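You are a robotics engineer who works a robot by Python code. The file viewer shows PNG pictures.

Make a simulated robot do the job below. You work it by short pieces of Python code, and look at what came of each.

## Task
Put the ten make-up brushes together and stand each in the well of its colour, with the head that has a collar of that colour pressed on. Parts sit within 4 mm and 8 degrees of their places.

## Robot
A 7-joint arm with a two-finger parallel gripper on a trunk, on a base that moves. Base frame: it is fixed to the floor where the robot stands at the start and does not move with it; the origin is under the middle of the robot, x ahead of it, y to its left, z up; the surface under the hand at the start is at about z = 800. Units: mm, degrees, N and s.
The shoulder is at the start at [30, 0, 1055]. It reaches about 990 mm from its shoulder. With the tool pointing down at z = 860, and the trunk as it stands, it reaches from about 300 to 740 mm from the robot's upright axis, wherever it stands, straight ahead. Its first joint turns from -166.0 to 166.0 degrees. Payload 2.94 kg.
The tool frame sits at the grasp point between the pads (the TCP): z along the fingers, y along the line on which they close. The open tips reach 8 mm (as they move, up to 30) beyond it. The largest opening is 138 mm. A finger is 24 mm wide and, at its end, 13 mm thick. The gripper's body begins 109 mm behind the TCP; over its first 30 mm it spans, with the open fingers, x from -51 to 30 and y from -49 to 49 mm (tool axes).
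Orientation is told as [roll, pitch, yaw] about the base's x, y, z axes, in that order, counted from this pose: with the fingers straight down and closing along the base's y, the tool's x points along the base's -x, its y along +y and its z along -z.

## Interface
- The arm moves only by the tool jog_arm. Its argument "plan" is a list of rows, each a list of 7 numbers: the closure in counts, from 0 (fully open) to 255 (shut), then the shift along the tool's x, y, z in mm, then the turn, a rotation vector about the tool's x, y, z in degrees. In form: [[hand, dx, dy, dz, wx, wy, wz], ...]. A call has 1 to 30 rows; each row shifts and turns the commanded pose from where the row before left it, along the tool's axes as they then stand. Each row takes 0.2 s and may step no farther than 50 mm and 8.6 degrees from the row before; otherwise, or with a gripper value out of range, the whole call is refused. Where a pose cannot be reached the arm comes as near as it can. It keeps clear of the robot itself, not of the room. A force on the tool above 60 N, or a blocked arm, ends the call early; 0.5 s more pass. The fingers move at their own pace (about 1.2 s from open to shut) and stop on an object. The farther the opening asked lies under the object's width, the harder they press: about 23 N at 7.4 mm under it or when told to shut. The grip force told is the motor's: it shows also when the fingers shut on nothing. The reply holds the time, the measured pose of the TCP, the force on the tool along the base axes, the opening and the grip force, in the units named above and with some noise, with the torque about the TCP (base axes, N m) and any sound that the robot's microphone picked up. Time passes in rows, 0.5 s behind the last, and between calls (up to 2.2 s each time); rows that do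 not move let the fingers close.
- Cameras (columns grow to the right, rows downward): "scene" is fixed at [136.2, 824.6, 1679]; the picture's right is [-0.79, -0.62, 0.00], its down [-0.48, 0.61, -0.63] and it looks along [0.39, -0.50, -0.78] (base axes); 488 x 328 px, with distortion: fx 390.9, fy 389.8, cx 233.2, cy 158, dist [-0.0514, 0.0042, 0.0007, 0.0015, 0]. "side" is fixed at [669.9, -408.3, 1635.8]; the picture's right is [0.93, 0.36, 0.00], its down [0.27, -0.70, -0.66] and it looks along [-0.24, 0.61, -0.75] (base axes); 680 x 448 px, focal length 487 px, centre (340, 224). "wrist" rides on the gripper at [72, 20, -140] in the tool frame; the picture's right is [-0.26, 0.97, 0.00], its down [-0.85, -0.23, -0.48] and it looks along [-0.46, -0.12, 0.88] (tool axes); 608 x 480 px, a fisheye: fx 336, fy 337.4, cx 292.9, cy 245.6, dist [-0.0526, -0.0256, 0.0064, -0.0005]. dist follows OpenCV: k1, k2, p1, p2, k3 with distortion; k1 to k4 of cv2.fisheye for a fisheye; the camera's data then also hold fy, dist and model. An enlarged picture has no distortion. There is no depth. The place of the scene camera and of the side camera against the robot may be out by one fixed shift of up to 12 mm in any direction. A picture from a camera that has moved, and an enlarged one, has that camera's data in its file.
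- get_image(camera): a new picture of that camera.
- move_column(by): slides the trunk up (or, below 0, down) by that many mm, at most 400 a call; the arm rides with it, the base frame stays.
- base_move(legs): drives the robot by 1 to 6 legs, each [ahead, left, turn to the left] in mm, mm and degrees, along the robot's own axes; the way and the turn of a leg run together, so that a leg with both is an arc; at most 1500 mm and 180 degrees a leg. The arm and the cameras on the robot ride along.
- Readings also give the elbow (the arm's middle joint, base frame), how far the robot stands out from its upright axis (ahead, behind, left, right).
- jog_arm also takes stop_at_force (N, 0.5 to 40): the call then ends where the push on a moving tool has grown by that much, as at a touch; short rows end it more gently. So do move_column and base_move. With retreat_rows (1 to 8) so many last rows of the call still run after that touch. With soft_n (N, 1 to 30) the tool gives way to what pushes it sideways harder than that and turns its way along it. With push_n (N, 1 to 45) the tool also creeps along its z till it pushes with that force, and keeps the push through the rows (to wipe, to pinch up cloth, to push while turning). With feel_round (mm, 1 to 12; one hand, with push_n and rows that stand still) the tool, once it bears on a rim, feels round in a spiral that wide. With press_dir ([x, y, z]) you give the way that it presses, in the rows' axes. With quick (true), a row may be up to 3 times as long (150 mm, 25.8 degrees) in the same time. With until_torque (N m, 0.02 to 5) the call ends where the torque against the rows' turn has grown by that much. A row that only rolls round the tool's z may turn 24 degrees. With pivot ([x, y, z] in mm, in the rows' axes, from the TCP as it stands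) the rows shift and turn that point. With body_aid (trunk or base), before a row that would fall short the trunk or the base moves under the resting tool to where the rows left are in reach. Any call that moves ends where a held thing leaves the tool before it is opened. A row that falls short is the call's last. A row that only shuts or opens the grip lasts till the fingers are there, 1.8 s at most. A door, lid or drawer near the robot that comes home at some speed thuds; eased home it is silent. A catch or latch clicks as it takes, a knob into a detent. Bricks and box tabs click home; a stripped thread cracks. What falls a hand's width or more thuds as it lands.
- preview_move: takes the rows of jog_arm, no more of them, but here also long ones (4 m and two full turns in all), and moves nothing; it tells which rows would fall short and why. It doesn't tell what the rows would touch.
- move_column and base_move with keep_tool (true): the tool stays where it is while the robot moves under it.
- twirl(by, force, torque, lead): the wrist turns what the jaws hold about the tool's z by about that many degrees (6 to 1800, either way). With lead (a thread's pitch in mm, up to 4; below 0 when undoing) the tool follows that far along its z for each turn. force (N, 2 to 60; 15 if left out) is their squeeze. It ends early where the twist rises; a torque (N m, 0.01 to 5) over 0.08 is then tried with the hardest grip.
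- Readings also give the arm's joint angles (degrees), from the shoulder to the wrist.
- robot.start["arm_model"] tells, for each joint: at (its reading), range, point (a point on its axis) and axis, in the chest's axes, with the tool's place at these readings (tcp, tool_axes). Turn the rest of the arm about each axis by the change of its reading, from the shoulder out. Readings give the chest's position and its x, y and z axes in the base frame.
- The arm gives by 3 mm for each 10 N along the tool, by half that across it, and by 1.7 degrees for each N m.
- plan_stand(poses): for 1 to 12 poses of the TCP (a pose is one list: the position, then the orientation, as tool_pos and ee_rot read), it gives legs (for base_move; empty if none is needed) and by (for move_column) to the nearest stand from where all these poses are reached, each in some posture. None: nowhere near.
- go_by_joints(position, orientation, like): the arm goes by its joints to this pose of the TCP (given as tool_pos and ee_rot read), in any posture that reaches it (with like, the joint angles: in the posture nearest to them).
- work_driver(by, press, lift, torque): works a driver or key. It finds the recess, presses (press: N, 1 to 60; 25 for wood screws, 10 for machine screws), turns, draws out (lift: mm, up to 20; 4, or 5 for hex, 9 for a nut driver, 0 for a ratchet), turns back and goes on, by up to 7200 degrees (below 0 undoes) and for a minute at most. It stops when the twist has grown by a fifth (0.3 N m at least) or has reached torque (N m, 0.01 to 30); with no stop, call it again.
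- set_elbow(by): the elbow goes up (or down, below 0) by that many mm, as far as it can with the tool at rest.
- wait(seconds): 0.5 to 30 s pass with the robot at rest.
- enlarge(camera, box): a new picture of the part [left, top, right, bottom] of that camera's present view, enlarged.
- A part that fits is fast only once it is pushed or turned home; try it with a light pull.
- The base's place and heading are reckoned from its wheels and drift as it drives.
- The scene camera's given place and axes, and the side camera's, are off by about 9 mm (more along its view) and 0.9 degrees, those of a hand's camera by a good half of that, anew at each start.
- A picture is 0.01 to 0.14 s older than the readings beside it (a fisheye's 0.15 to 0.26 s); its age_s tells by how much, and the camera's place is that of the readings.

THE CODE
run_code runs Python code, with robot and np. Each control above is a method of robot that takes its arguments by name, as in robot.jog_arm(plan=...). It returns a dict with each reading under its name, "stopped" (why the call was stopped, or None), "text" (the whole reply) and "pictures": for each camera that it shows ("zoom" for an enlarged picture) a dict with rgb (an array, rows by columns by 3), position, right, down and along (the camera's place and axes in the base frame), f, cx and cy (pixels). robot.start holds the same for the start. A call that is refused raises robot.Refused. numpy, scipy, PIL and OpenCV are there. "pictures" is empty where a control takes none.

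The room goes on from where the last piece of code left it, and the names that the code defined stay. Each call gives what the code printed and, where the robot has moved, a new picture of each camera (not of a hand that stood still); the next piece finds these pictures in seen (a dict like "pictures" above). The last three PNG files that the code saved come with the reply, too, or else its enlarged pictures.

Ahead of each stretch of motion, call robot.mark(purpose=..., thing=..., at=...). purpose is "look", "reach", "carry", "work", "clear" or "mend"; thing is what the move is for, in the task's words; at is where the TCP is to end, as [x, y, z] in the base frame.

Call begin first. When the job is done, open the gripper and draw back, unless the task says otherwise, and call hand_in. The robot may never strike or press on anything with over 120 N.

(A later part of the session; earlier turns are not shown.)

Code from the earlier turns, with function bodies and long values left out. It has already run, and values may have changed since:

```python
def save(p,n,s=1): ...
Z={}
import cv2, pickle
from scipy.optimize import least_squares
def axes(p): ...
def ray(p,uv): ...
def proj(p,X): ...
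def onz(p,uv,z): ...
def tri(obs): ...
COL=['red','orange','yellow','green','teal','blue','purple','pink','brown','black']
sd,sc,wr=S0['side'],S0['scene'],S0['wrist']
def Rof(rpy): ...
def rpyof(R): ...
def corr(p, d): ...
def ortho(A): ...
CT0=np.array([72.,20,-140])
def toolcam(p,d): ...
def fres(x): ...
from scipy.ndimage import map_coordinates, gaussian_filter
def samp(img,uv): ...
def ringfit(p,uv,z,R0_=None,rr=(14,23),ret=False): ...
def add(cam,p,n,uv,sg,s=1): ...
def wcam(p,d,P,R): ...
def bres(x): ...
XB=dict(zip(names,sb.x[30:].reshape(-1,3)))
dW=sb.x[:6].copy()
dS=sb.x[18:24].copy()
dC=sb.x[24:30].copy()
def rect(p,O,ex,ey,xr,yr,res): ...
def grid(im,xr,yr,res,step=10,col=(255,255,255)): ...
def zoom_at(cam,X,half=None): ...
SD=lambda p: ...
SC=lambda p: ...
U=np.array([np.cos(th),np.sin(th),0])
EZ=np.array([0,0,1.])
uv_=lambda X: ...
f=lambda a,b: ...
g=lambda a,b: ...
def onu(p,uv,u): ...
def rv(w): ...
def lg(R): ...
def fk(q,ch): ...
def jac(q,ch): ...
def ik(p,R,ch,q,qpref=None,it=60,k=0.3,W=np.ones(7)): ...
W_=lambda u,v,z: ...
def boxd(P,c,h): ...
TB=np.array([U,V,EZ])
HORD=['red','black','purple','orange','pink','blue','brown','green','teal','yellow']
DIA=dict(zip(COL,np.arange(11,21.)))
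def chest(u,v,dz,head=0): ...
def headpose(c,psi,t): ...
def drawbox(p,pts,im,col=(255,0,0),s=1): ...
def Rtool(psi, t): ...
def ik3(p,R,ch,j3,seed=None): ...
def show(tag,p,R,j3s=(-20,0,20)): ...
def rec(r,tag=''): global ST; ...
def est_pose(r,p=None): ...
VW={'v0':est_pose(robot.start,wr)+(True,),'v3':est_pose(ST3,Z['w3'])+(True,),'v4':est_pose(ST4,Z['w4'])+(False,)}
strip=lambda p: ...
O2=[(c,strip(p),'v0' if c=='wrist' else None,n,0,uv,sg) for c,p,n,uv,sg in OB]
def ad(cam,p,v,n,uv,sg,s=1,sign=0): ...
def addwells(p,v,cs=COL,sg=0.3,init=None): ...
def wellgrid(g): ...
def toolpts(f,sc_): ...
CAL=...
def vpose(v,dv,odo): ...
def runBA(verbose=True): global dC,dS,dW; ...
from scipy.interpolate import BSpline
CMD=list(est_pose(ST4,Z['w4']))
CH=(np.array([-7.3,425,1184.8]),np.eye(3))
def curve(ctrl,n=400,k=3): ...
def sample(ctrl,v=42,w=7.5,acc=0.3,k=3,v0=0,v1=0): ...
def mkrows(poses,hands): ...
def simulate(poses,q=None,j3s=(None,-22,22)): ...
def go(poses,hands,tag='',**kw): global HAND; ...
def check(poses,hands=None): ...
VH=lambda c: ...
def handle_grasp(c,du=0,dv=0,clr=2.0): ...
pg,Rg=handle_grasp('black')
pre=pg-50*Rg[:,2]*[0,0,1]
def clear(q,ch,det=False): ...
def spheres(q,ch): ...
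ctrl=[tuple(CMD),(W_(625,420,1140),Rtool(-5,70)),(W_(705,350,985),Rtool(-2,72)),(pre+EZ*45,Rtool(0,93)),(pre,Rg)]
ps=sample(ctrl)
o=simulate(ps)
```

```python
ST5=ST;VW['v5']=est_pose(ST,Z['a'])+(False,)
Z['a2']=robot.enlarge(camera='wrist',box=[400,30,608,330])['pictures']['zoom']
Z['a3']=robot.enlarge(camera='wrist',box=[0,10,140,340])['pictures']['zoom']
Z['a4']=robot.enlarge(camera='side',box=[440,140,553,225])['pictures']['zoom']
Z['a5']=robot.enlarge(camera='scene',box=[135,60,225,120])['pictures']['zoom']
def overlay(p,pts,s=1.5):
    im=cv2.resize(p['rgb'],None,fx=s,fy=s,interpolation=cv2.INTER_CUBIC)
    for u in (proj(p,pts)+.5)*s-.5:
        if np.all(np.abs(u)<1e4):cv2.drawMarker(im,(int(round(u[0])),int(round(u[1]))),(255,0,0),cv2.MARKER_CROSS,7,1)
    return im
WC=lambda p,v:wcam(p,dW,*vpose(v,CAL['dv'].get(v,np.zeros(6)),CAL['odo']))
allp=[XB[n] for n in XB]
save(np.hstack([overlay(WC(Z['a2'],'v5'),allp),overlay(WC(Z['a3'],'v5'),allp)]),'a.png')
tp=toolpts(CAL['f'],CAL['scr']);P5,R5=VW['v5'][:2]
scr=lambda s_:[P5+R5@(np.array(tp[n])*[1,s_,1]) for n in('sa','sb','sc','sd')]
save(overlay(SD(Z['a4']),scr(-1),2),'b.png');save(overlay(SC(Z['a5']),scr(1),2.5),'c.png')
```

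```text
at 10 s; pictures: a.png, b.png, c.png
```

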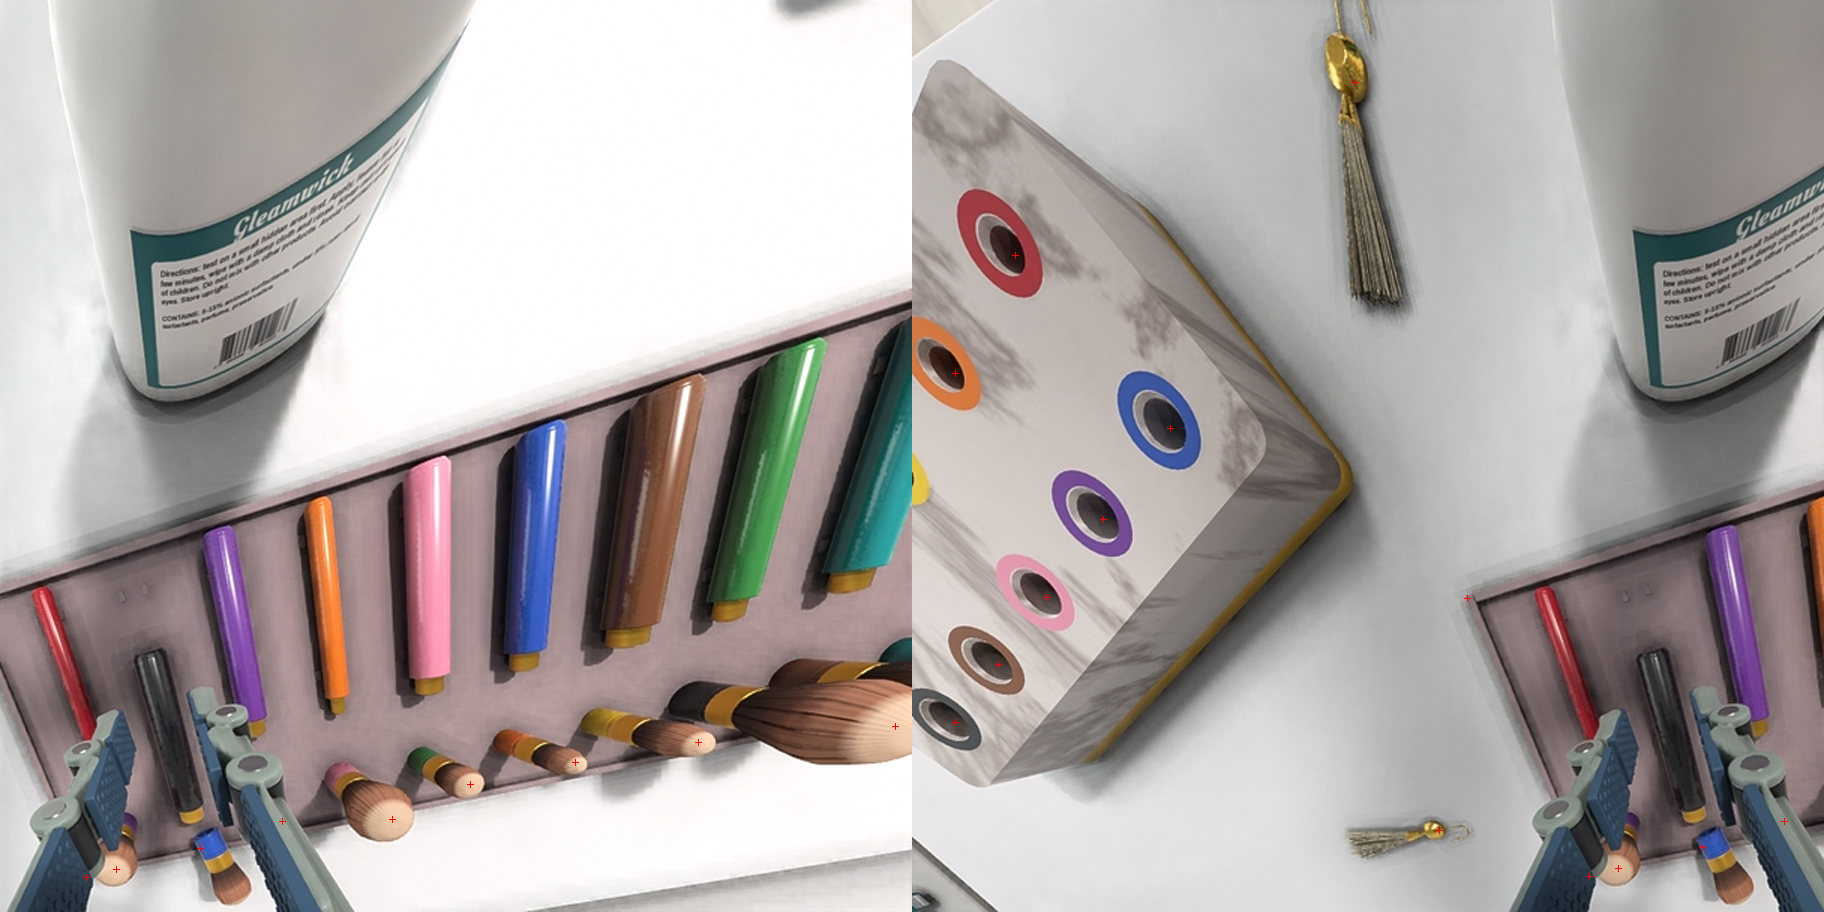

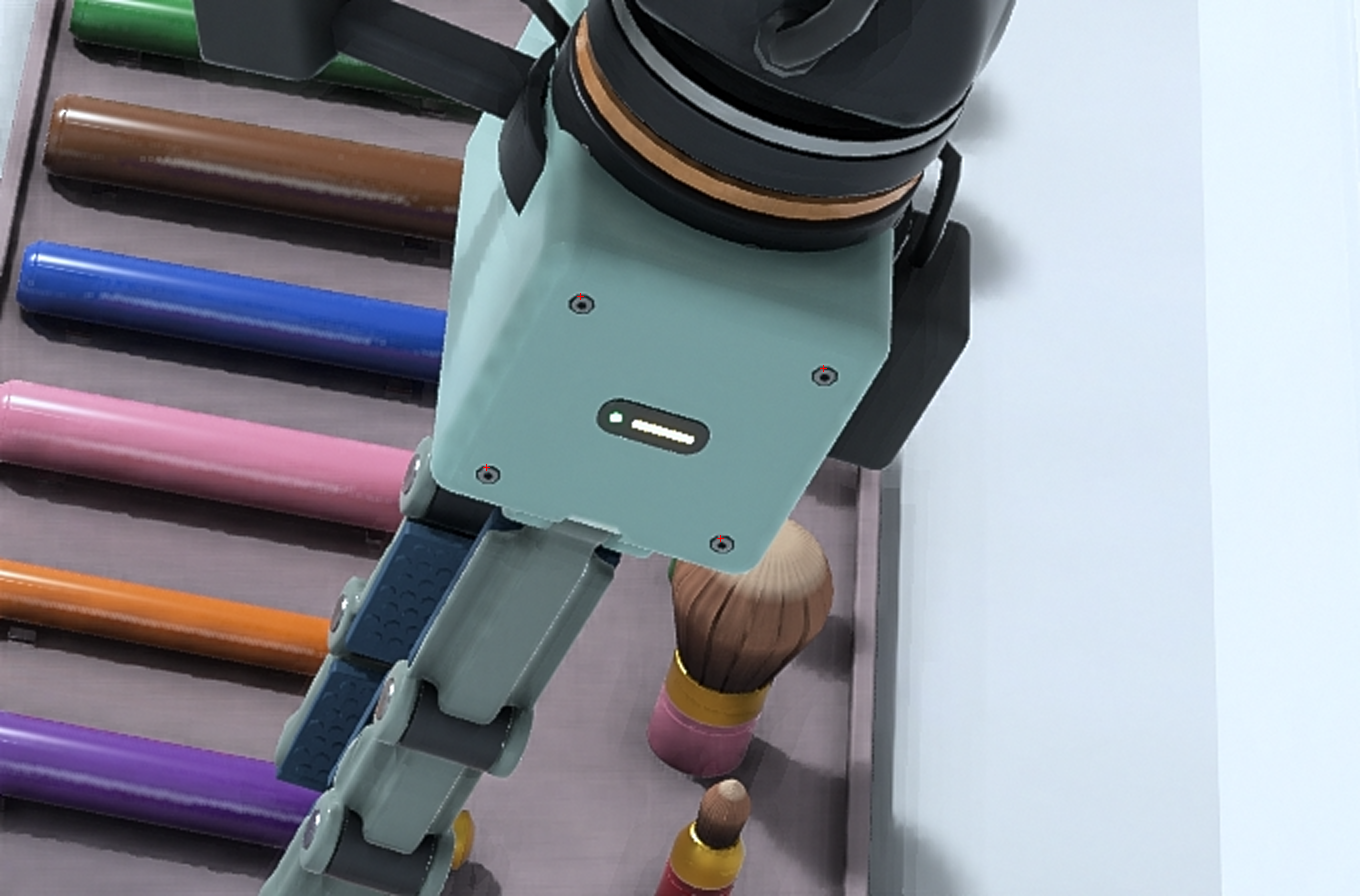

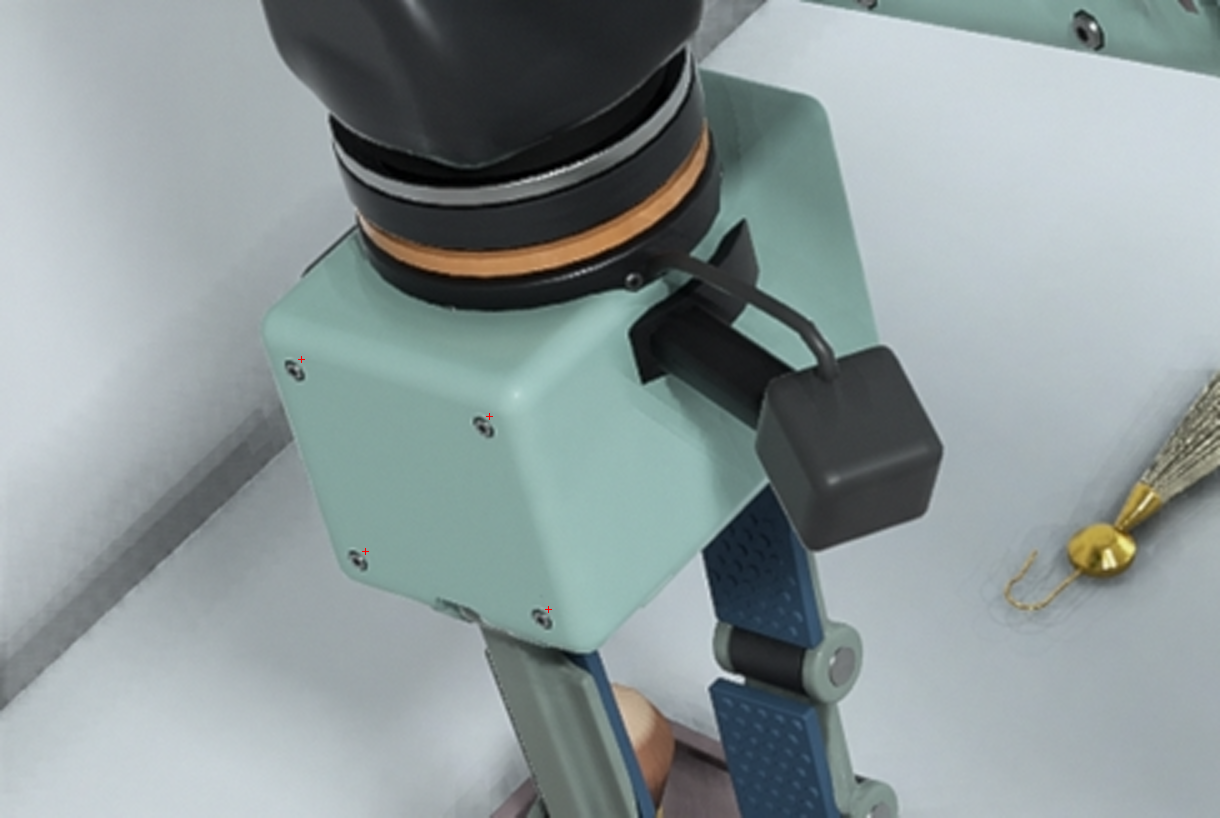

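```python
for n,uv in dict(sa=(488,474),sb=(722,544),sc=(582,304),sd=(825,376)).items(): ad('side',Z['a4'],'v5',n,uv,.5,2,-1)
for n,uv in dict(sa=(542,619),sb=(357,560),sc=(484,427),sd=(294,371)).items(): ad('scene',Z['a5'],'v5',n,uv,.5,2.5,1)
addwells(Z['a3'],'v5',cs=['red','blue','purple','pink','brown','black'],sg=0.5,init={c:np.array([u-912,v])/1.5 for c,(u,v) in dict(red=(1000,243),blue=(1159,420),purple=(1093,513),pink=(1035,592),brown=(987,659),black=(947,717)).items()})
ad('wrist',Z['a3'],'v5','ear1',(1434-912,830),1,1.5);ad('wrist',Z['a'],'v5','cornNL',(70,296),1.5,1.5)
for n,s_,uv in[('q1',-1,(307,602)),('q2',-1,(250,728)),('q1',1,(599,528)),('q2',1,(653,634))]: ad('wrist',Z['a'],'v5',n,uv,.6,1.5,s_)
for n,s_,uv in[('q2',1,(650,297)),('q1',1,(696,434)),('q2',-1,(823,110)),('q1',-1,(855,256))]: ad('scene',Z['b2'],'v5',n,uv,.8,2.5,s_)
for n,s_,uv in[('q2',-1,(468,74)),('q1',-1,(382,222))]: ad('side',Z['b1'],'v5',n,uv,1,2,s_)
O2=[o for o in O2 if not(o[3]=='cornNR' and o[0]=='scene') and not(o[3]=='cornNL' and o[2]=='v0')]
def toolpts(f,sc_):
    g,w,zt,zb,z3_,z4,xp,y1,za,y2,zb2,g2=f[6:]
    return dict(tp=(w,g,zt),tm=(-w,g,zt),p1=(xp,y1,za),p2=(xp,y2,zb2),p1m=(-xp,y1,za),p2m=(-xp,y2,zb2),sa=(sc_[0],sc_[1],sc_[2]),sb=(-sc_[0],sc_[1],sc_[2]),sc=(sc_[0],sc_[1],sc_[3]),sd=(-sc_[0],sc_[1],sc_[3]),q1=(xp,sc_[4],sc_[5]),q2=(xp,sc_[6],sc_[7]))
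CAL['scr']=np.r_[CAL['scr'][:4],30,-9,31,-49]
def runBA(verbose=True):
    global dW,dS,dC
    vs=list(VW);pn=list(CAL['X'])
    x0=np.r_[CAL['f'],CAL['ds'],CAL['dc'],CAL['odo'],CAL['scr'],CAL['g'],np.ravel([CAL['dv'].get(v,np.zeros(6)) for v in vs]),np.ravel([CAL['X'][n] for n in pn])]
    groups={}
    for o in O2: groups.setdefault((o[0],o[2],o[1]['f'],o[1]['cx'],o[1]['cy']),[]).append(o)
    def unpack(x):
        k=47+6*len(vs)
        return dict(f=x[:18],ds=x[18:24],dc=x[24:30],odo=x[30:33],scr=x[33:41],g=x[41:47],dv=dict(zip(vs,x[47:k].reshape(-1,6))),X=dict(zip(pn,x[k:].reshape(-1,3))))
    def res(x,det=False):
        C=unpack(x);X=dict(C['X']);X.update(wellgrid(C['g']));tp=toolpts(C['f'],C['scr'])
        r=[fres(C['f'])];po={v:vpose(v,C['dv'][v],C['odo']) for v in vs}
        for (c,v,*_),os_ in groups.items():
            p=os_[0][1];cam=wcam(p,C['f'][:6],*po[v]) if c=='wrist' else corr(p,C['ds'] if c=='side' else C['dc'])
            Pts=[X[o[3]] if o[4]==0 else po[v][0]+po[v][1]@(np.array(tp[o[3]])*[1,o[4],1]) for o in os_]
            e=(proj(cam,Pts)-[o[5] for o in os_])/np.array([o[6] for o in os_])[:,None];r.append(e.ravel())
            if det:
                for o,ee in zip(os_,e):
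                    if abs(ee).max()>2.5:print('  big',c,v,o[3],ee*o[6])
        cz=np.array([X[n][2] for n in pn if n.startswith('corn')]); r.append((cz-cz.mean())/0.4);r.append([(X['ear1'][2]-X['ear2'][2])/1])
        for d in(C['ds'],C['dc']): r+=[d[:3]/10,d[3:]/0.7]
        r.append(C['odo']/[8,8,0.6])
        for v in vs:r.append(C['dv'][v]/[.6,.6,.6,.08,.08,.08])
        return np.concatenate(r)
    s=least_squares(res,x0,loss='soft_l1',x_scale='jac',max_nfev=25);CAL.update(unpack(s.x))
    sg=unpack(np.sqrt(np.diag(np.linalg.inv(s.jac.T@s.jac))))
    dW=CAL['f'][:6];dS=CAL['ds'];dC=CAL['dc'];XB.update(CAL['X']);XB.update(wellgrid(CAL['g']))
    if verbose:
        print('cost',s.cost,len(s.fun));res(s.x,True)
        for k in('f','ds','dc','odo','scr','g'):print(k,CAL[k],'+-',sg[k])
        for v in vs:print(v,CAL['dv'][v])
runBA()
for n in sorted(XB):print(n,uv_(XB[n]))
```

```text
red [-0.1  1.1] 14.91 0.04; blue [0.  1.1] 17.42 0.04; purple [-0.6  0.9] 17.9 0.07; pink [0.2 0.8] 18.45 0.1; brown [-0.4  1.2] 18.87 0.07; black [0.1 0.1] 16.39 0.75; 
cost 55.031911584667924 401
  big scene None cornFL [-4.89  1.11]
  big wrist v5 well_black [-1.51  1.96]
f [ -2.24  -0.82   4.54   0.27   0.13  -0.33  70.22  11.62   7.11 -26.88 -33.06 -66.82  13.33  82.7  -30.38  83.67 -70.4   70.98] +- [0.35 0.18 1.27 0.06 0.06 0.04 0.39 0.15 1.08 1.22 1.23 1.23 0.21 0.32 1.17 0.34 1.19 0.4 ]
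ds [-6.34 -4.35  1.72  0.02 -0.19  0.25] +- [1.5  2.52 2.01 0.06 0.08 0.07]
dc [  3.75  -7.37 -21.31   0.88  -0.39   0.07] +- [1.53 1.71 2.07 0.06 0.07 0.08]
odo [-0.98  0.94 -0.12] +- [0.95 1.49 0.1 ]
scr [  21.05   47.14 -123.04 -165.21   30.01   -8.76   30.99  -49.09] +- [0.08 0.46 1.24 1.29 0.17 1.18 0.16 1.19]
g [439.05  97.96 845.38  -1.13  62.08  66.08] +- [0.79 1.08 1.44 0.   0.18 0.2 ]
v0 [-0.25 -0.22  0.73  0.03 -0.07 -0.01]
v3 [ 0.25  0.23 -0.11 -0.    0.    0.01]
v4 [ 0.07 -0.46  0.14 -0.13  0.03 -0.07]
v5 [-0.06  0.53 -0.74 -0.02 -0.04  0.04]
cornFL [606.83 703.06 808.91]
cornFR [815.96 701.95 809.01]
cornNL [603.79 143.74 808.61]
cornNR [814.38 144.44 808.87]
ear1 [748.29  38.94 801.09]
ear2 [405.28 183.93 800.95]
t_black [777.61 552.08 872.28]
t_blue [776.45 241.9  855.42]
t_brown [777.33 604.61 868.67]
t_green [777.73 397.35 847.51]
t_orange [777.54 449.46 848.5 ]
t_pink [776.64 345.42 865.78]
t_purple [776.43 189.59 858.59]
t_red [777.26 293.29 845.29]
t_teal [778.29 657.95 866.21]
t_yellow [778.3  501.41 852.9 ]
well_black [ 587.25 -172.84  845.38]
well_blue [510.64  63.38 845.38]
well_brown [ 568.09 -113.79  845.38]
well_green [ 505.24 -134.17  845.38]
well_orange [466.93 -16.06 845.38]
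well_pink [548.94 -54.73 845.38]
well_purple [529.79   4.32 845.38]
well_red [447.78  43.   845.38]
well_teal [ 524.39 -193.23  845.38]
well_yellow [486.09 -75.12 845.38]
at 10 s; pictures: none, as the robot has not moved
```

```python
O2=[o for o in O2 if not(o[3]=='well_black' and o[2]=='v5') and not(o[3]=='cornFL' and o[0]=='scene')]
def rays(p,uv):
    c=np.c_[(uv[:,0]-p['cx'])/p['f'],(uv[:,1]-p['cy'])/p['f'],np.ones(len(uv))]@axes(p);return c/np.linalg.norm(c,axis=1)[:,None]
def feat(p,mode):
    im=gaussian_filter(p['rgb'].astype(float),(0.6,0.6,0))
    if mode=='chroma':
        im=(im+12)/(im.sum(2,keepdims=True)+36)*600
    return im
def sil(p,A,B,r,ss,mode='chroma',win=2.0,sides=(-1,1),img=None):
    # silhouette points of a cylinder A->B at axial distances ss
    img=feat(p,mode) if img is None else img;H,W=img.shape[:2];a=(B-A)/np.linalg.norm(B-A);out=[]
    for s in ss:
        C=A+a*s;w=C-p['position'];w-=a*(w@a);D=np.linalg.norm(w);w/=D;n=np.cross(a,w)
        for sg in sides:
            os_=np.arange(-win,win,0.05);m=sg*n*np.sqrt(1-(r/D)**2)-w*r/D
            uv=proj(p,C+np.outer(r+os_,m))
            if uv.min()<2 or uv[:,0].max()>W-3 or uv[:,1].max()>H-3: continue
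            g=np.linalg.norm(np.gradient(samp(img,uv),axis=0),axis=1);i=np.argmax(g)
            if i<2 or i>len(g)-3: continue
            ww_=np.clip(g-0.6*g[i],0,None)*(abs(os_-os_[i])<0.8);o=ww_@os_/ww_.sum()
            out.append(np.r_[proj(p,C+(r+o)*m)[0],sg,s])
    return np.array(out).reshape(-1,4)
def silres(p,E,A,B,r):
    d=rays(p,E[:,:2]);a=(B-A)/np.linalg.norm(B-A);n=np.cross(a,d);n/=np.linalg.norm(n,axis=1)[:,None]
    return (n@(p['position']-A))*E[:,2]-r
def axial(p,A,B,r,s0,mode='chroma',win=3,angs=(-30,-15,0,15,30),img=None):
    img=feat(p,mode) if img is None else img;a=(B-A)/np.linalg.norm(B-A);C=A+a*s0;w=p['position']-C;w-=a*(w@a);w/=np.linalg.norm(w);n=np.cross(a,w);o=[]
    for an in np.radians(angs):
        os_=np.arange(-win,win,0.05);uv=proj(p,C+r*(w*np.cos(an)+n*np.sin(an))+np.outer(os_,a))
        g=np.linalg.norm(np.gradient(samp(img,uv),axis=0),axis=1);i=np.argmax(g);ww_=np.clip(g-0.6*g[i],0,None)*(abs(os_-os_[i])<0.8);o.append(s0+ww_@os_/max(ww_.sum(),1e-9))
    return np.median(o),np.std(o)
def fit_lying(c,pics,u0=611,v0=None,z0=None,r=None,free_r=True,ss=np.arange(8,100,3.)):
    r=DIA[c]/2 if r is None else r;x=np.array([VH(c) if v0 is None else v0]*2+[804+r if z0 is None else z0,r]);r0=r
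    AB=lambda x:(W_(u0,x[0],x[2]),W_(u0+106,x[1],x[2]))
    for win in(3,1.5,1):
        Es=[sil(p,*AB(x),x[3],ss,mode,win,sides) for p,mode,sides in pics]
        f=lambda y:np.concatenate([silres(p,E,*AB(y),y[3]) for (p,_,_),E in zip(pics,Es) if len(E)]+[[(y[3]-r0)*(0.1 if free_r else 30)]])
        s=least_squares(f,x,loss='cauchy',f_scale=0.15);x=s.x
    return x,np.median(abs(s.fun)),AB(x)
sidez={c:Z['s1'] if c in('red','black','purple') else Z['s2'] if c in('orange','pink','blue') else Z['s3'] for c in HORD}
for c in HORD:
    if c=='black':continue
    pics=[(SD(sidez[c]),'chroma',(-1,1)),(WC(Z['w4'],'v4'),'chroma',(-1,1)),(WC(Z['a'] if c in('red','purple','orange') else Z['a2'],'v5'),'chroma',(-1,1))]
    x,e,(A,B)=fit_lying(c,pics)
    print(c,x,round(e,2),'floor',round(x[2]-x[3],2),'shoulder',[np.round(np.array(axial(p,A,B,x[3],106))+[611,0],1) for p,_,_ in pics[:1]],'butt',np.round(np.array(axial(pics[0][0],A,B,x[3]*.9,0))+[611,0],1))
pics=[(SD(Z['b1']),'lum',(-1,1)),(WC(Z['a'],'v5'),'lum',(-1,1)),(SC(Z['b2']),'lum',(-1,1))]
x,e,(A,B)=fit_lying('black',pics,u0=662,free_r=False);print('black',x,e,[axial(p,A,B,10,106,'chroma',6) for p in(pics[0][0],pics[2][0])])
ends=[A+10*np.array([0,0,0]),B]
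def drawcyl(p,A,B,r,s=1.5,im=None,col=(255,0,0)):
    if im is None: im=cv2.resize(p['rgb'],None,fx=s,fy=s,interpolation=cv2.INTER_CUBIC)
    a=(B-A)/np.linalg.norm(B-A);e1=np.cross(a,[0.3,0.5,0.81]);e1/=np.linalg.norm(e1);e2=np.cross(a,e1);t=np.linspace(0,2*np.pi,60)
    for C in(A,B):
        uv=(proj(p,C+r*(np.outer(np.cos(t),e1)+np.outer(np.sin(t),e2)))+.5)*s-.5;cv2.polylines(im,[np.round(uv*16).astype(np.int32)],True,col,1,cv2.LINE_AA,4)
    return im
save(drawcyl(pics[1][0],A,B,10),'a.png');save(drawcyl(pics[0][0],A,B,10,2),'b.png')
```

```text
red [190.65 190.22 812.11   5.73] 0.12 floor 806.37 shoulder [array([717.8,   0.1])] butt [612.9   0.1]
purple [294.37 293.98 814.91   8.54] 0.11 floor 806.37 shoulder [array([718.4,   0.1])] butt [613.3   0.1]
orange [346.65 345.91 811.94   6.76] 0.1 floor 805.18 shoulder [array([718.7,   0.2])] butt [613.5   0.1]
pink [397.27 396.56 815.82   9.99] 0.09 floor 805.83 shoulder [array([718.9,   0.1])] butt [613.4   0.1]
blue [450.44 449.65 814.32   8.32] 0.16 floor 806.01 shoulder [array([719.1,   0. ])] butt [613.8   0. ]
brown [502.26 501.45 815.3    9.34] 0.18 floor 805.96 shoulder [array([719. ,   0.1])] butt [613.9   0. ]
green [553.67 553.07 812.75   6.92] 0.16 floor 805.83 shoulder [array([719.5,   0. ])] butt [613.9   0.1]
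teal [607.05 606.2  813.51   7.58] 0.12 floor 805.93 shoulder [array([719.8,   0. ])] butt [613.9   0.1]
yellow [660.14 659.62 811.66   6.71] 0.1 floor 804.95 shoulder [array([719.7,   0.1])] butt [613.8   1.2]
black [243.27 241.64 814.07  10.  ] 0.1542253984365356 [(np.float64(105.34084517494327), np.float64(0.0656827251802554)), (np.float64(105.48776253764642), np.float64(0.220164163365901))]
at 10 s; pictures: a.png, b.png
```

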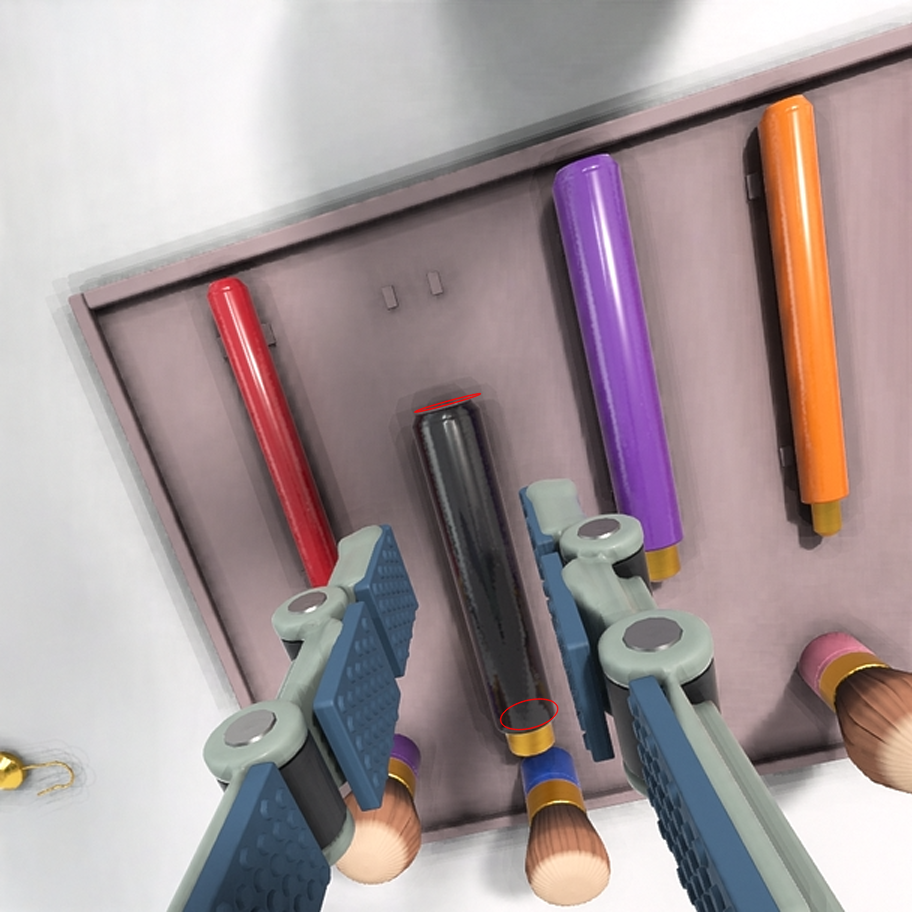

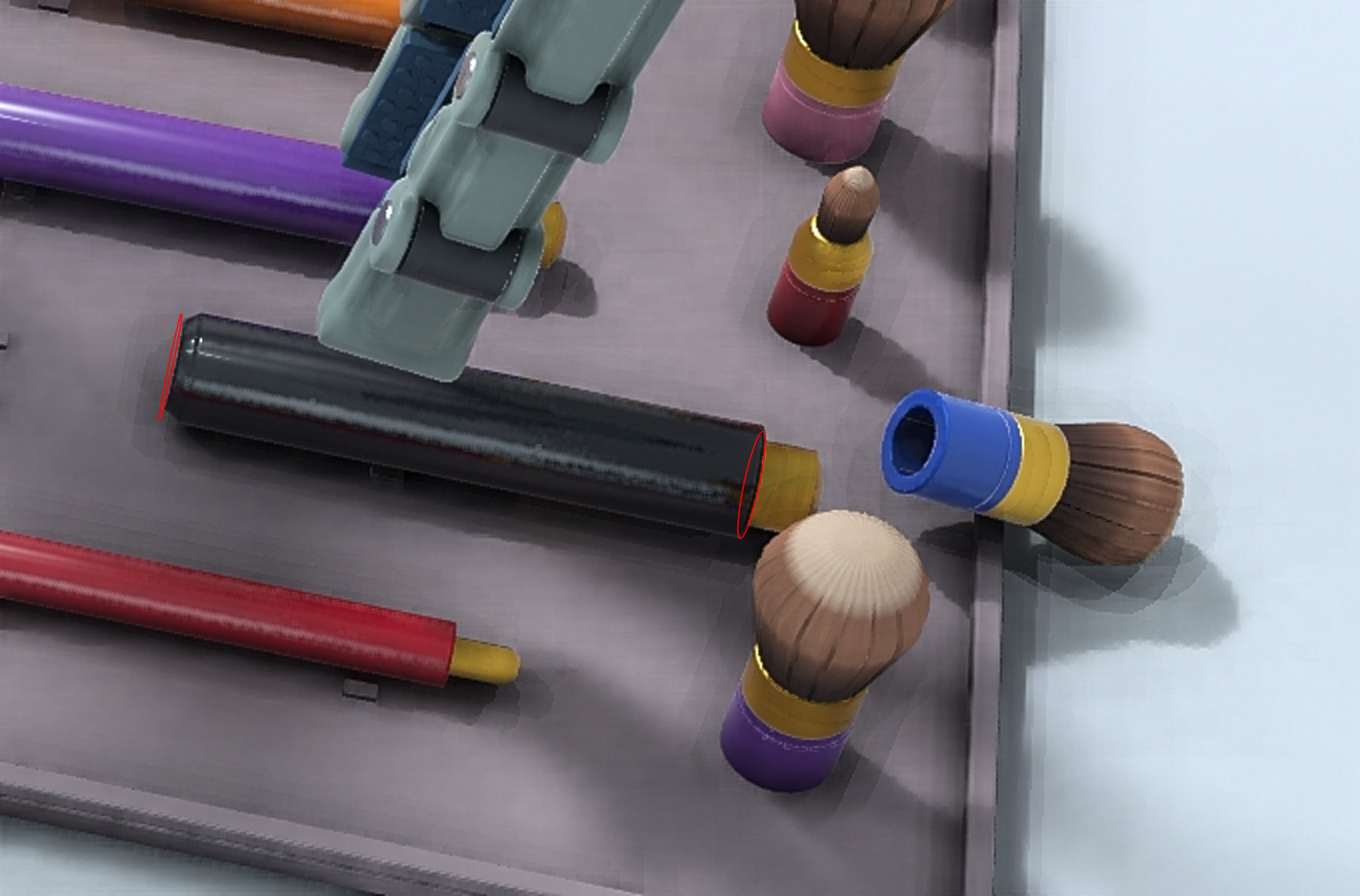

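```python
FLOOR=805.5
Rg=Rtool(-0.6,90);pg=W_(748.5,242.0,FLOOR+3+29.5)
robot.mark(purpose='reach',thing='black handle',at=pg.round().tolist())
ps=sample([tuple(CMD),(pg+EZ*40-U*15,Rtool(-0.5,92)),(pg+EZ*18,Rg),(pg,Rg)],v=25,w=5,acc=0.25)
o=simulate(ps,j3s=(None,));check(ps)
if o[0][2]<0.5:
    r=go(ps+[ps[-1]]*2,[195]*(len(ps)+1)+[255],'grasp black')
    Z['a']=robot.enlarge(camera='wrist',box=[170,70,420,330])['pictures']['zoom'];save(Z['a'],'a.png',1.5)
    Z['b']=zoom_at('side',pg-U*30);save(Z['b'],'b.png',2)
```

```text
sim None {'spray': 44, 'water': 152, 'wall': 124, 'shelf': 111} 0.0 [8, 80, 1, 33, -2, 67, -14]
  rows 7 every row is in reach
grasp black | t 12.2 stop None uvz [748.76 240.79 838.1 ] rot [0.3, -0.1, 6.5] F [-0.2, 0.0, 0.1] gap 20.8 grip 23.0 q [8.2, 80.1, 1.7, 32.4, -1.4, 67.5, -13.9]
   meas-cmd uvz [ 0.26 -1.21  0.1 ] rot [ 0.3  -0.1   0.01] chest [-6.7, 423.8, 1184.5]
at 12 s; pictures: scene, wrist, side, a.png, b.png
```

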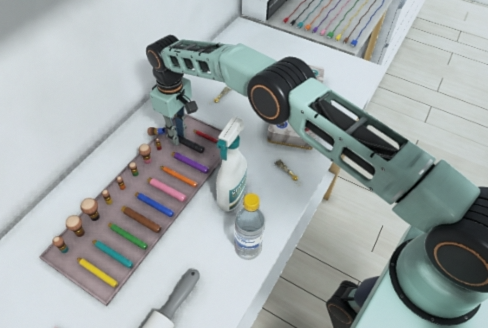

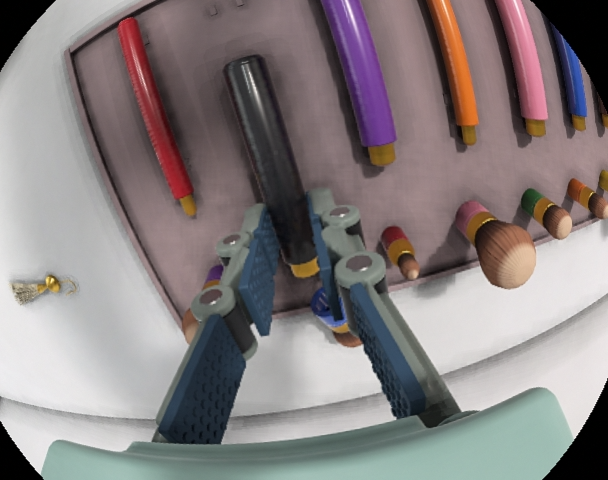

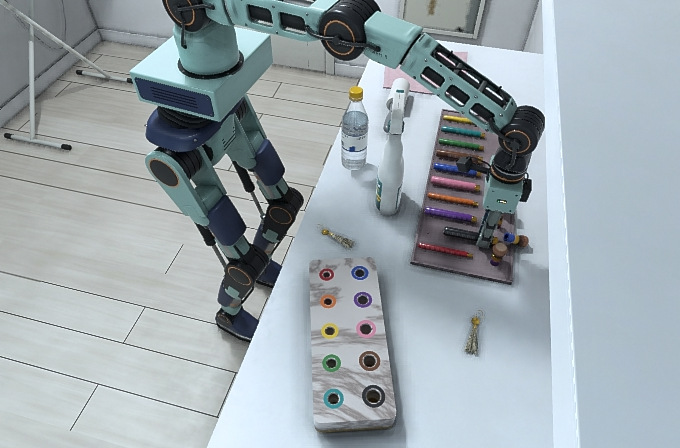

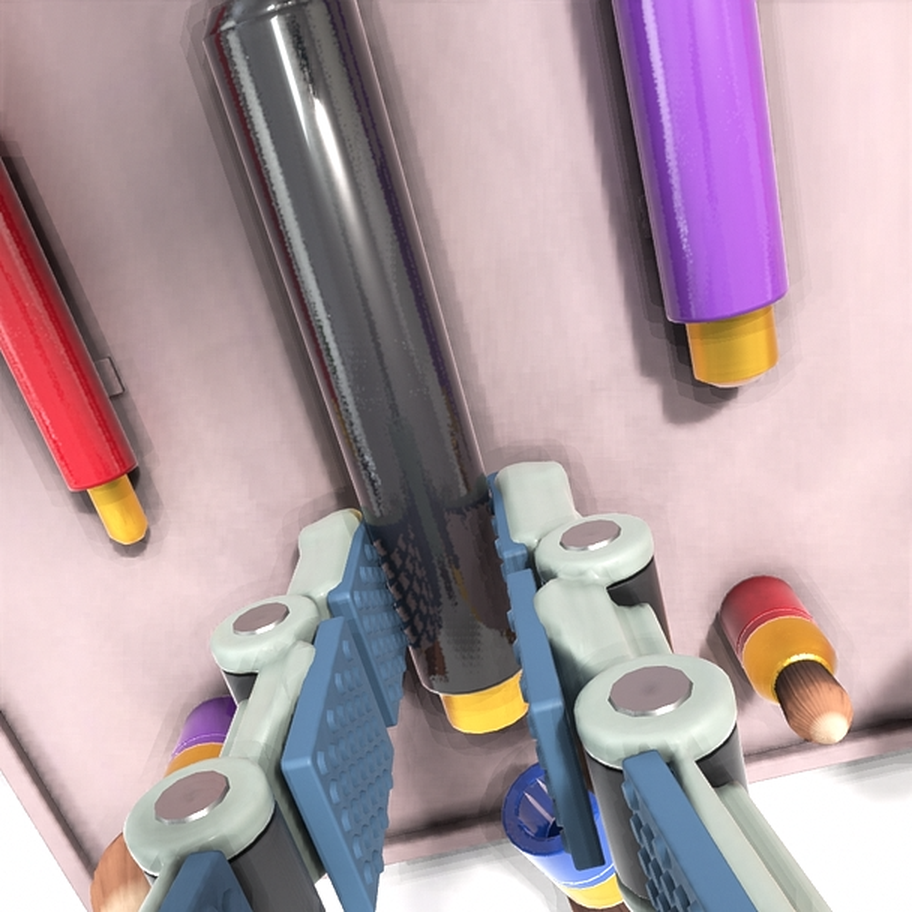

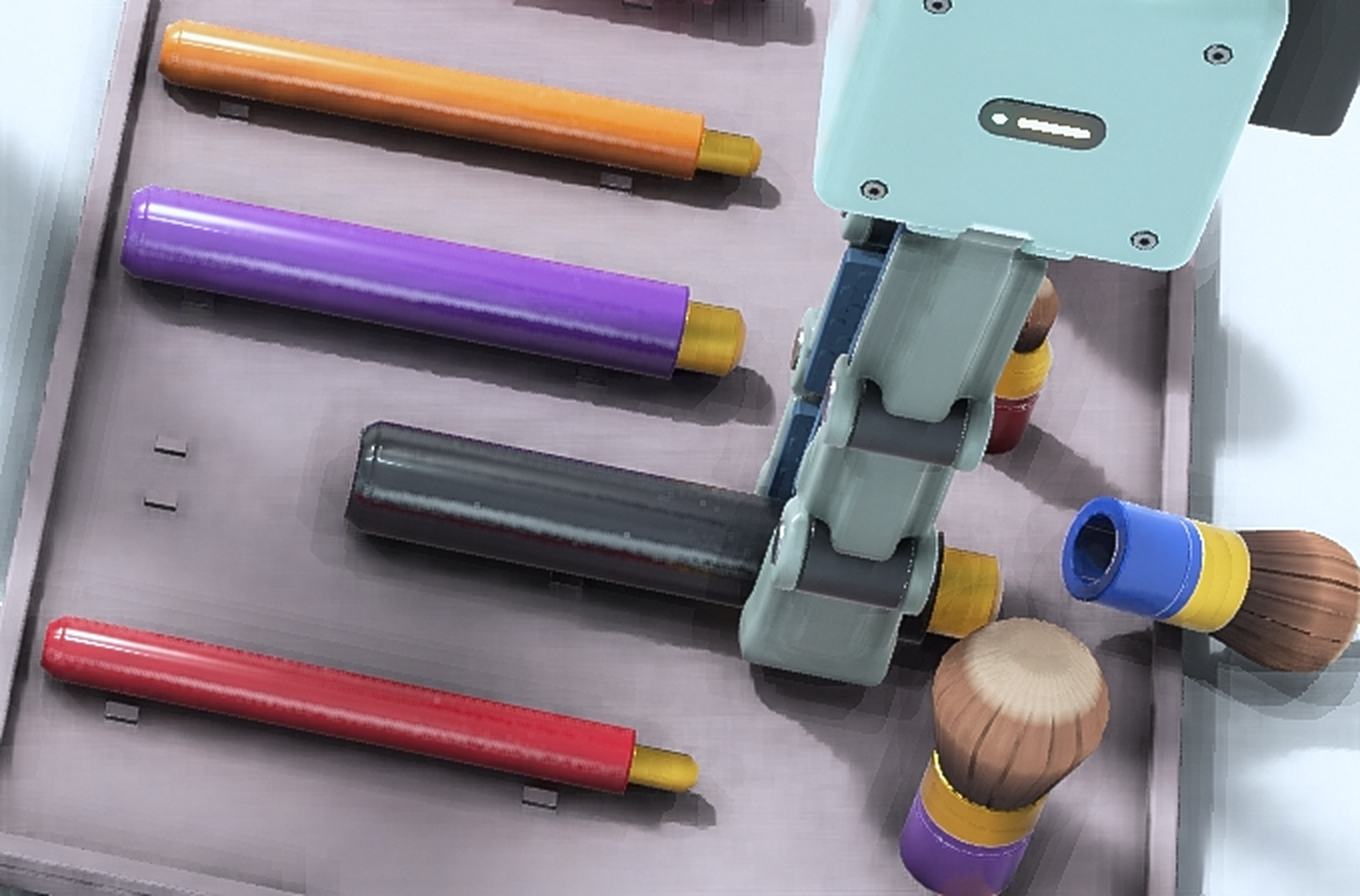

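```python
def WELL(c): return XB['well_'+c].copy()
def hand_pts(gap):
    P=[]
    A=axes(toolcam(wr,dW));cc=CT0+dW[:3]-22*A[2]
    P+=[cc+A.T@np.array([x,y,z]) for x in(-12,12) for y in(-12,12) for z in(-12,12)]
    P+=[[x,y,z] for x in(-30,30) for y in(-48,0,48) for z in(-172,-140,-112)]
    for s in(-1,1):
        for x in(-12,0,12):
            for z in(29.5,20,10,0):P+=[[x,s*gap/2,z],[x,s*(gap/2+13),z]]
            for z in(-9,-30,-49,-70,-90):P+=[[x*1.12,s*gap/2,z],[x*1.12,s*(gap/2+24),z]]
    return np.array(P,float)
STANDING={}   # colour -> top z, radius of what stands in its well
ONTRAY=set(COL)-{'blue'}
HH=dict(red=41,orange=43.5,yellow=48,green=43,teal=61,blue=52,purple=55,pink=60.5,brown=64,black=66.5)
HR=dict(red=7,orange=7.5,yellow=8.8,green=9.5,teal=11.5,blue=13,purple=14.5,pink=16.5,brown=18.5,black=20.5)
def cyld(P,C,r,z0,z1):
    dr=np.hypot(P[:,0]-C[0],P[:,1]-C[1])-r;dz=np.maximum(z0-P[:,2],P[:,2]-z1)
    return (np.hypot(np.maximum(dr,0),np.maximum(dz,0))+np.minimum(np.maximum(dr,dz),0)).min()
def headd(P,c,C,z0):
    rc=DIA[c]/2+1.5;h=HH[c]
    return min(cyld(P,C,rc,z0,z0+30),cyld(P,C,(rc+HR[c])/2,z0+30,z0+38),cyld(P,C,HR[c],z0+38,z0+h))
def fine(poses,gap,extra=None,skip=(),sub=3):
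    H=hand_pts(gap);H=H if extra is None else np.vstack([H,extra]);g=CAL['g'];a=np.array([np.cos(g[3]),np.sin(g[3]),0]);Bm=np.array([a,[-a[1],a[0],0],EZ]);bc=g[:3]+a*2*g[4]+Bm[1]*g[5]/2
    pp=[tuple(CMD)]+list(poses);P=[]
    for (p1,R1),(p2,R2) in zip(pp,pp[1:]):
        for t in np.arange(1,sub+1)/sub: P.append(p1*(1-t)+p2*t+H@(rv(t*lg(R2@R1.T))@R1).T)
    P=np.vstack(P);d={}
    d['block']=boxd((P-bc)@Bm.T,np.array([0,0,-30]),np.array([166,68,30])).min()
    d['table']=boxd(P@TB.T,np.array([640,400,700]),np.array([300,760,100.5])).min()
    d['tray']=boxd(P@TB.T,np.array([710,423,800]),np.array([106,280,5.5])).min()
    for c in ONTRAY:
        if c not in skip:d['h_'+c]=headd(P,c,XB['t_'+c],805)
    for c,st in STANDING.items():
        if c in skip:continue
        d['w_'+c]=min(cyld(P,WELL(c),DIA[c]/2+1.5,800,910),cyld(P,WELL(c),DIA[c]/2,800,922),headd(P,c,WELL(c),909) if st=='done' else 999)
    o={k:round(float(v),1) for k,v in d.items() if v<25};print('  fine',o);return d
def well_pose(c,psi,t,butt,h):
    R=Rtool(psi,t);return WELL(c)+EZ*h-R@butt,R
def hpts(butt,ax,r):
    e1=np.cross(ax,[0,1,0]);return np.array([butt+ax*s+r*d for s in(0,30,60,105,117) for d in(e1,-e1,np.array([0,1,0]),np.array([0,-1,0]))])
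BUTT=np.array([86.,0,22.]);AX=np.array([-1.,0,0])
pre,Rw=well_pose('black',-10,0,BUTT,14)
robot.mark(purpose='carry',thing='black handle',at=(pre-EZ*35).round().tolist())
ctrl=[tuple(CMD),(W_(742,242,905),Rtool(-0.6,88)),(W_(705,190,1010),Rtool(-4,72)),(W_(640,-60,1040),Rtool(-10,25)),(pre+EZ*55,Rw),(pre,Rw)]
ps=sample(ctrl);o=simulate(ps);check(ps);d=fine(ps,21,hpts(BUTT,AX,10))
```

```text
sim None {'spray': 52, 'water': 161, 'wall': 126, 'shelf': 67} 0.0 [96, 118, 92, 66, -8, 27, -111]
  sim -22 {'spray': 52, 'water': 158, 'wall': 126, 'shelf': 67} 0.0 [49, 82, -20, 66, 134, 82, -143]
  sim 22 {'spray': 51, 'water': 163, 'wall': 126, 'shelf': 67} 0.0 [96, 110, 80, 66, 20, 28, -129]
  rows 18 every row is in reach
  fine {'block': 14.0, 'table': 8.0, 'tray': 3.0, 'h_red': 16.2, 'h_purple': 8.8}
at 12 s; pictures: scene, wrist, side
```

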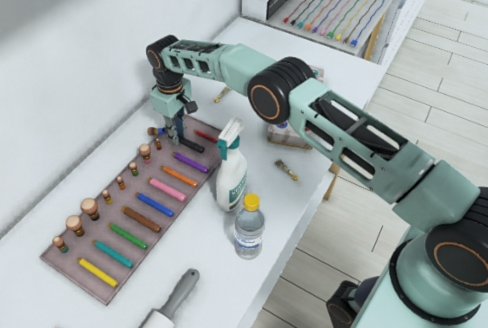

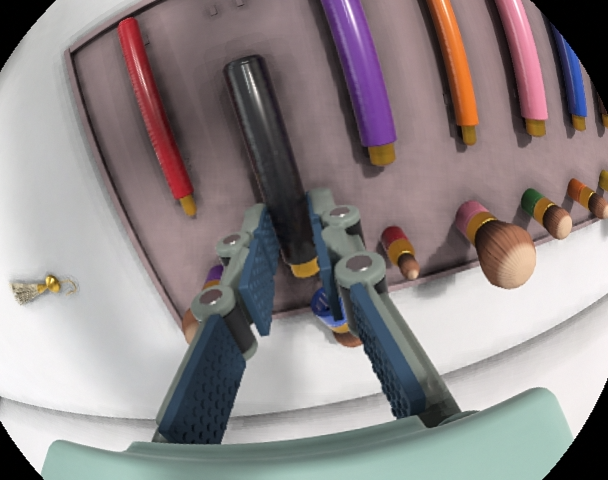

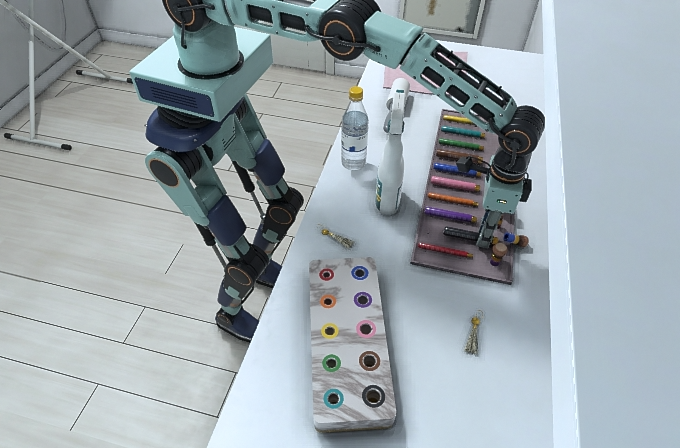

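```python
def ikj(p,R,seed,j3=0):
    s=np.array(seed,float);s[2]=j3;q,e=ik(p,R,CH,s,s,it=60,k=0.6,W=np.array([0,0,1,0,0,0,0]));assert e<0.5,('ik',e,q);return q
def qnow(): return ik(*CMD,CH,ST['joint angles'])[0]
def jsample(Q,v=42,w=7.3,acc=0.3,k=3,jv=11,v0=0,v1=0):
    Q=np.array(Q);m=len(Q);k=min(k,m-1);t=np.r_[np.zeros(k),np.linspace(0,1,m-k+1),np.ones(k)];qs=BSpline(t,Q,k)(np.linspace(0,1,300))
    F=[fk(q,CH)[:2] for q in qs]
    ds=np.array([max(np.linalg.norm(b[0]-a[0])/v,np.degrees(np.linalg.norm(lg(a[1].T@b[1])))/w,abs(q2-q1).max()/jv) for a,b,q1,q2 in zip(F,F[1:],qs,qs[1:])])+1e-9
    s=np.r_[0,np.cumsum(ds)];sm=(s[1:]+s[:-1])/2
    sp=np.minimum(1,np.minimum(np.sqrt(v0**2+2*acc*sm),np.sqrt(v1**2+2*acc*(s[-1]-sm))));T=np.r_[0,np.cumsum(ds/sp)];N=int(np.ceil(T[-1]))
    qq=np.array([np.interp(np.linspace(0,T[-1],N+1)[1:],T,qs[:,j]) for j in range(7)]).T
    return [fk(q,CH)[:2] for q in qq],qq
def simulate(poses,q=None,sub=2,show=False):
    qq=qnow() if q is None else np.array(q,float);cl=[];em=0;pp=[fk(qq,CH)[:2]]+list(poses);tr=[]
    for (p1,R1),(p2,R2) in zip(pp,pp[1:]):
        for t in np.arange(1,sub+1)/sub:
            qq,e=ik(p1*(1-t)+p2*t,rv(t*lg(R2@R1.T))@R1,CH,qq,it=20);cl.append(clear(qq,CH,True));em=max(em,e)
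        tr.append(qq)
        if show:print('   ',uv_(p2).round(),qq.round())
    tr=np.array(tr);m={k:int(min(c[k] for c in cl)) for k in cl[0]}
    print('  sim',m,'err',round(em,1),'end',qq.round(),'j3',tr[:,2].min().round(),tr[:,2].max().round());return min(m.values()),em,tr
qa=qnow();qe=ikj(pre,Rw,[59,79,0,70,-60,-62,27])
Q=[qa,ikj(W_(744,242,890),Rtool(-0.6,89),qa),ikj(W_(725,215,975),Rtool(-6,78),qa),ikj(pre+EZ*130,Rtool(-16,8),qe),ikj(pre+EZ*45,Rw,qe),qe]
ps,qq=jsample(Q);o=simulate(ps,show=True);check(ps);d=fine(ps,21,hpts(BUTT,AX,10))
```

```text
[748. 242. 846.] [  8.  79.   2.  34.  -2.  67. -14.]
    [748. 239. 867.] [  8.  75.   2.  38.  -1.  66. -14.]
    [748. 225. 896.] [ 10.  69.   1.  45.  -1.  62. -13.]
    [747. 191. 919.] [ 11.  64.   0.  53.  -1.  55. -12.]
    [745. 152. 933.] [ 13.  61.  -1.  58.  -2.  48. -11.]
    [743. 112. 943.] [ 15.  58.  -3.  61.  -2.  41. -10.]
    [739.  71. 953.] [ 16.  57.  -5.  64.  -2.  34. -10.]
    [735.  31. 962.] [18. 56. -6. 67. -2. 27. -9.]
    [728.  -9. 972.] [ 20.  55.  -7.  69.  -2.  20. -10.]
    [720. -48. 983.] [ 24.  55.  -6.  71.  -2.  13. -11.]
    [710. -86. 995.] [ 29.  55.  -3.  73.  -3.   5. -13.]
    [ 696. -123. 1009.] [ 37.  55.   4.  75.  -5.  -4. -17.]
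    [ 679. -155. 1022.] [ 49.  56.  16.  77. -13. -12. -19.]
    [ 660. -176. 1032.] [ 62.  60.  29.  78. -25. -17. -19.]
    [ 639. -186. 1037.] [ 74.  67.  43.  79. -43. -18. -16.]
    [ 617. -188. 1037.] [ 84.  76.  57.  79. -66. -16.  -7.]
    [ 596. -184. 1028.] [ 90.  84.  62.  78. -97. -19.  15.]
    [ 576. -176. 1005.] [  90.   86.   56.   74. -106.  -32.   26.]
    [ 567. -171.  974.] [  89.   90.   53.   70. -110.  -39.   28.]
    [ 566. -169.  953.] [  88.   92.   52.   67. -111.  -41.   28.]
    [ 566. -169.  945.] [  88.   93.   52.   66. -111.  -41.   28.]
  sim {'spray': 48, 'water': 156, 'wall': 124, 'shelf': 78} err 0.0 end [  88.   93.   52.   66. -111.  -41.   28.] j3 -7.0 62.0
  rows 21 every row is in reach
  fine {'block': 14.0, 'table': 8.1, 'tray': 3.1, 'h_red': 16.1, 'h_purple': 8.1}
at 12 s; pictures: scene, wrist, side
```

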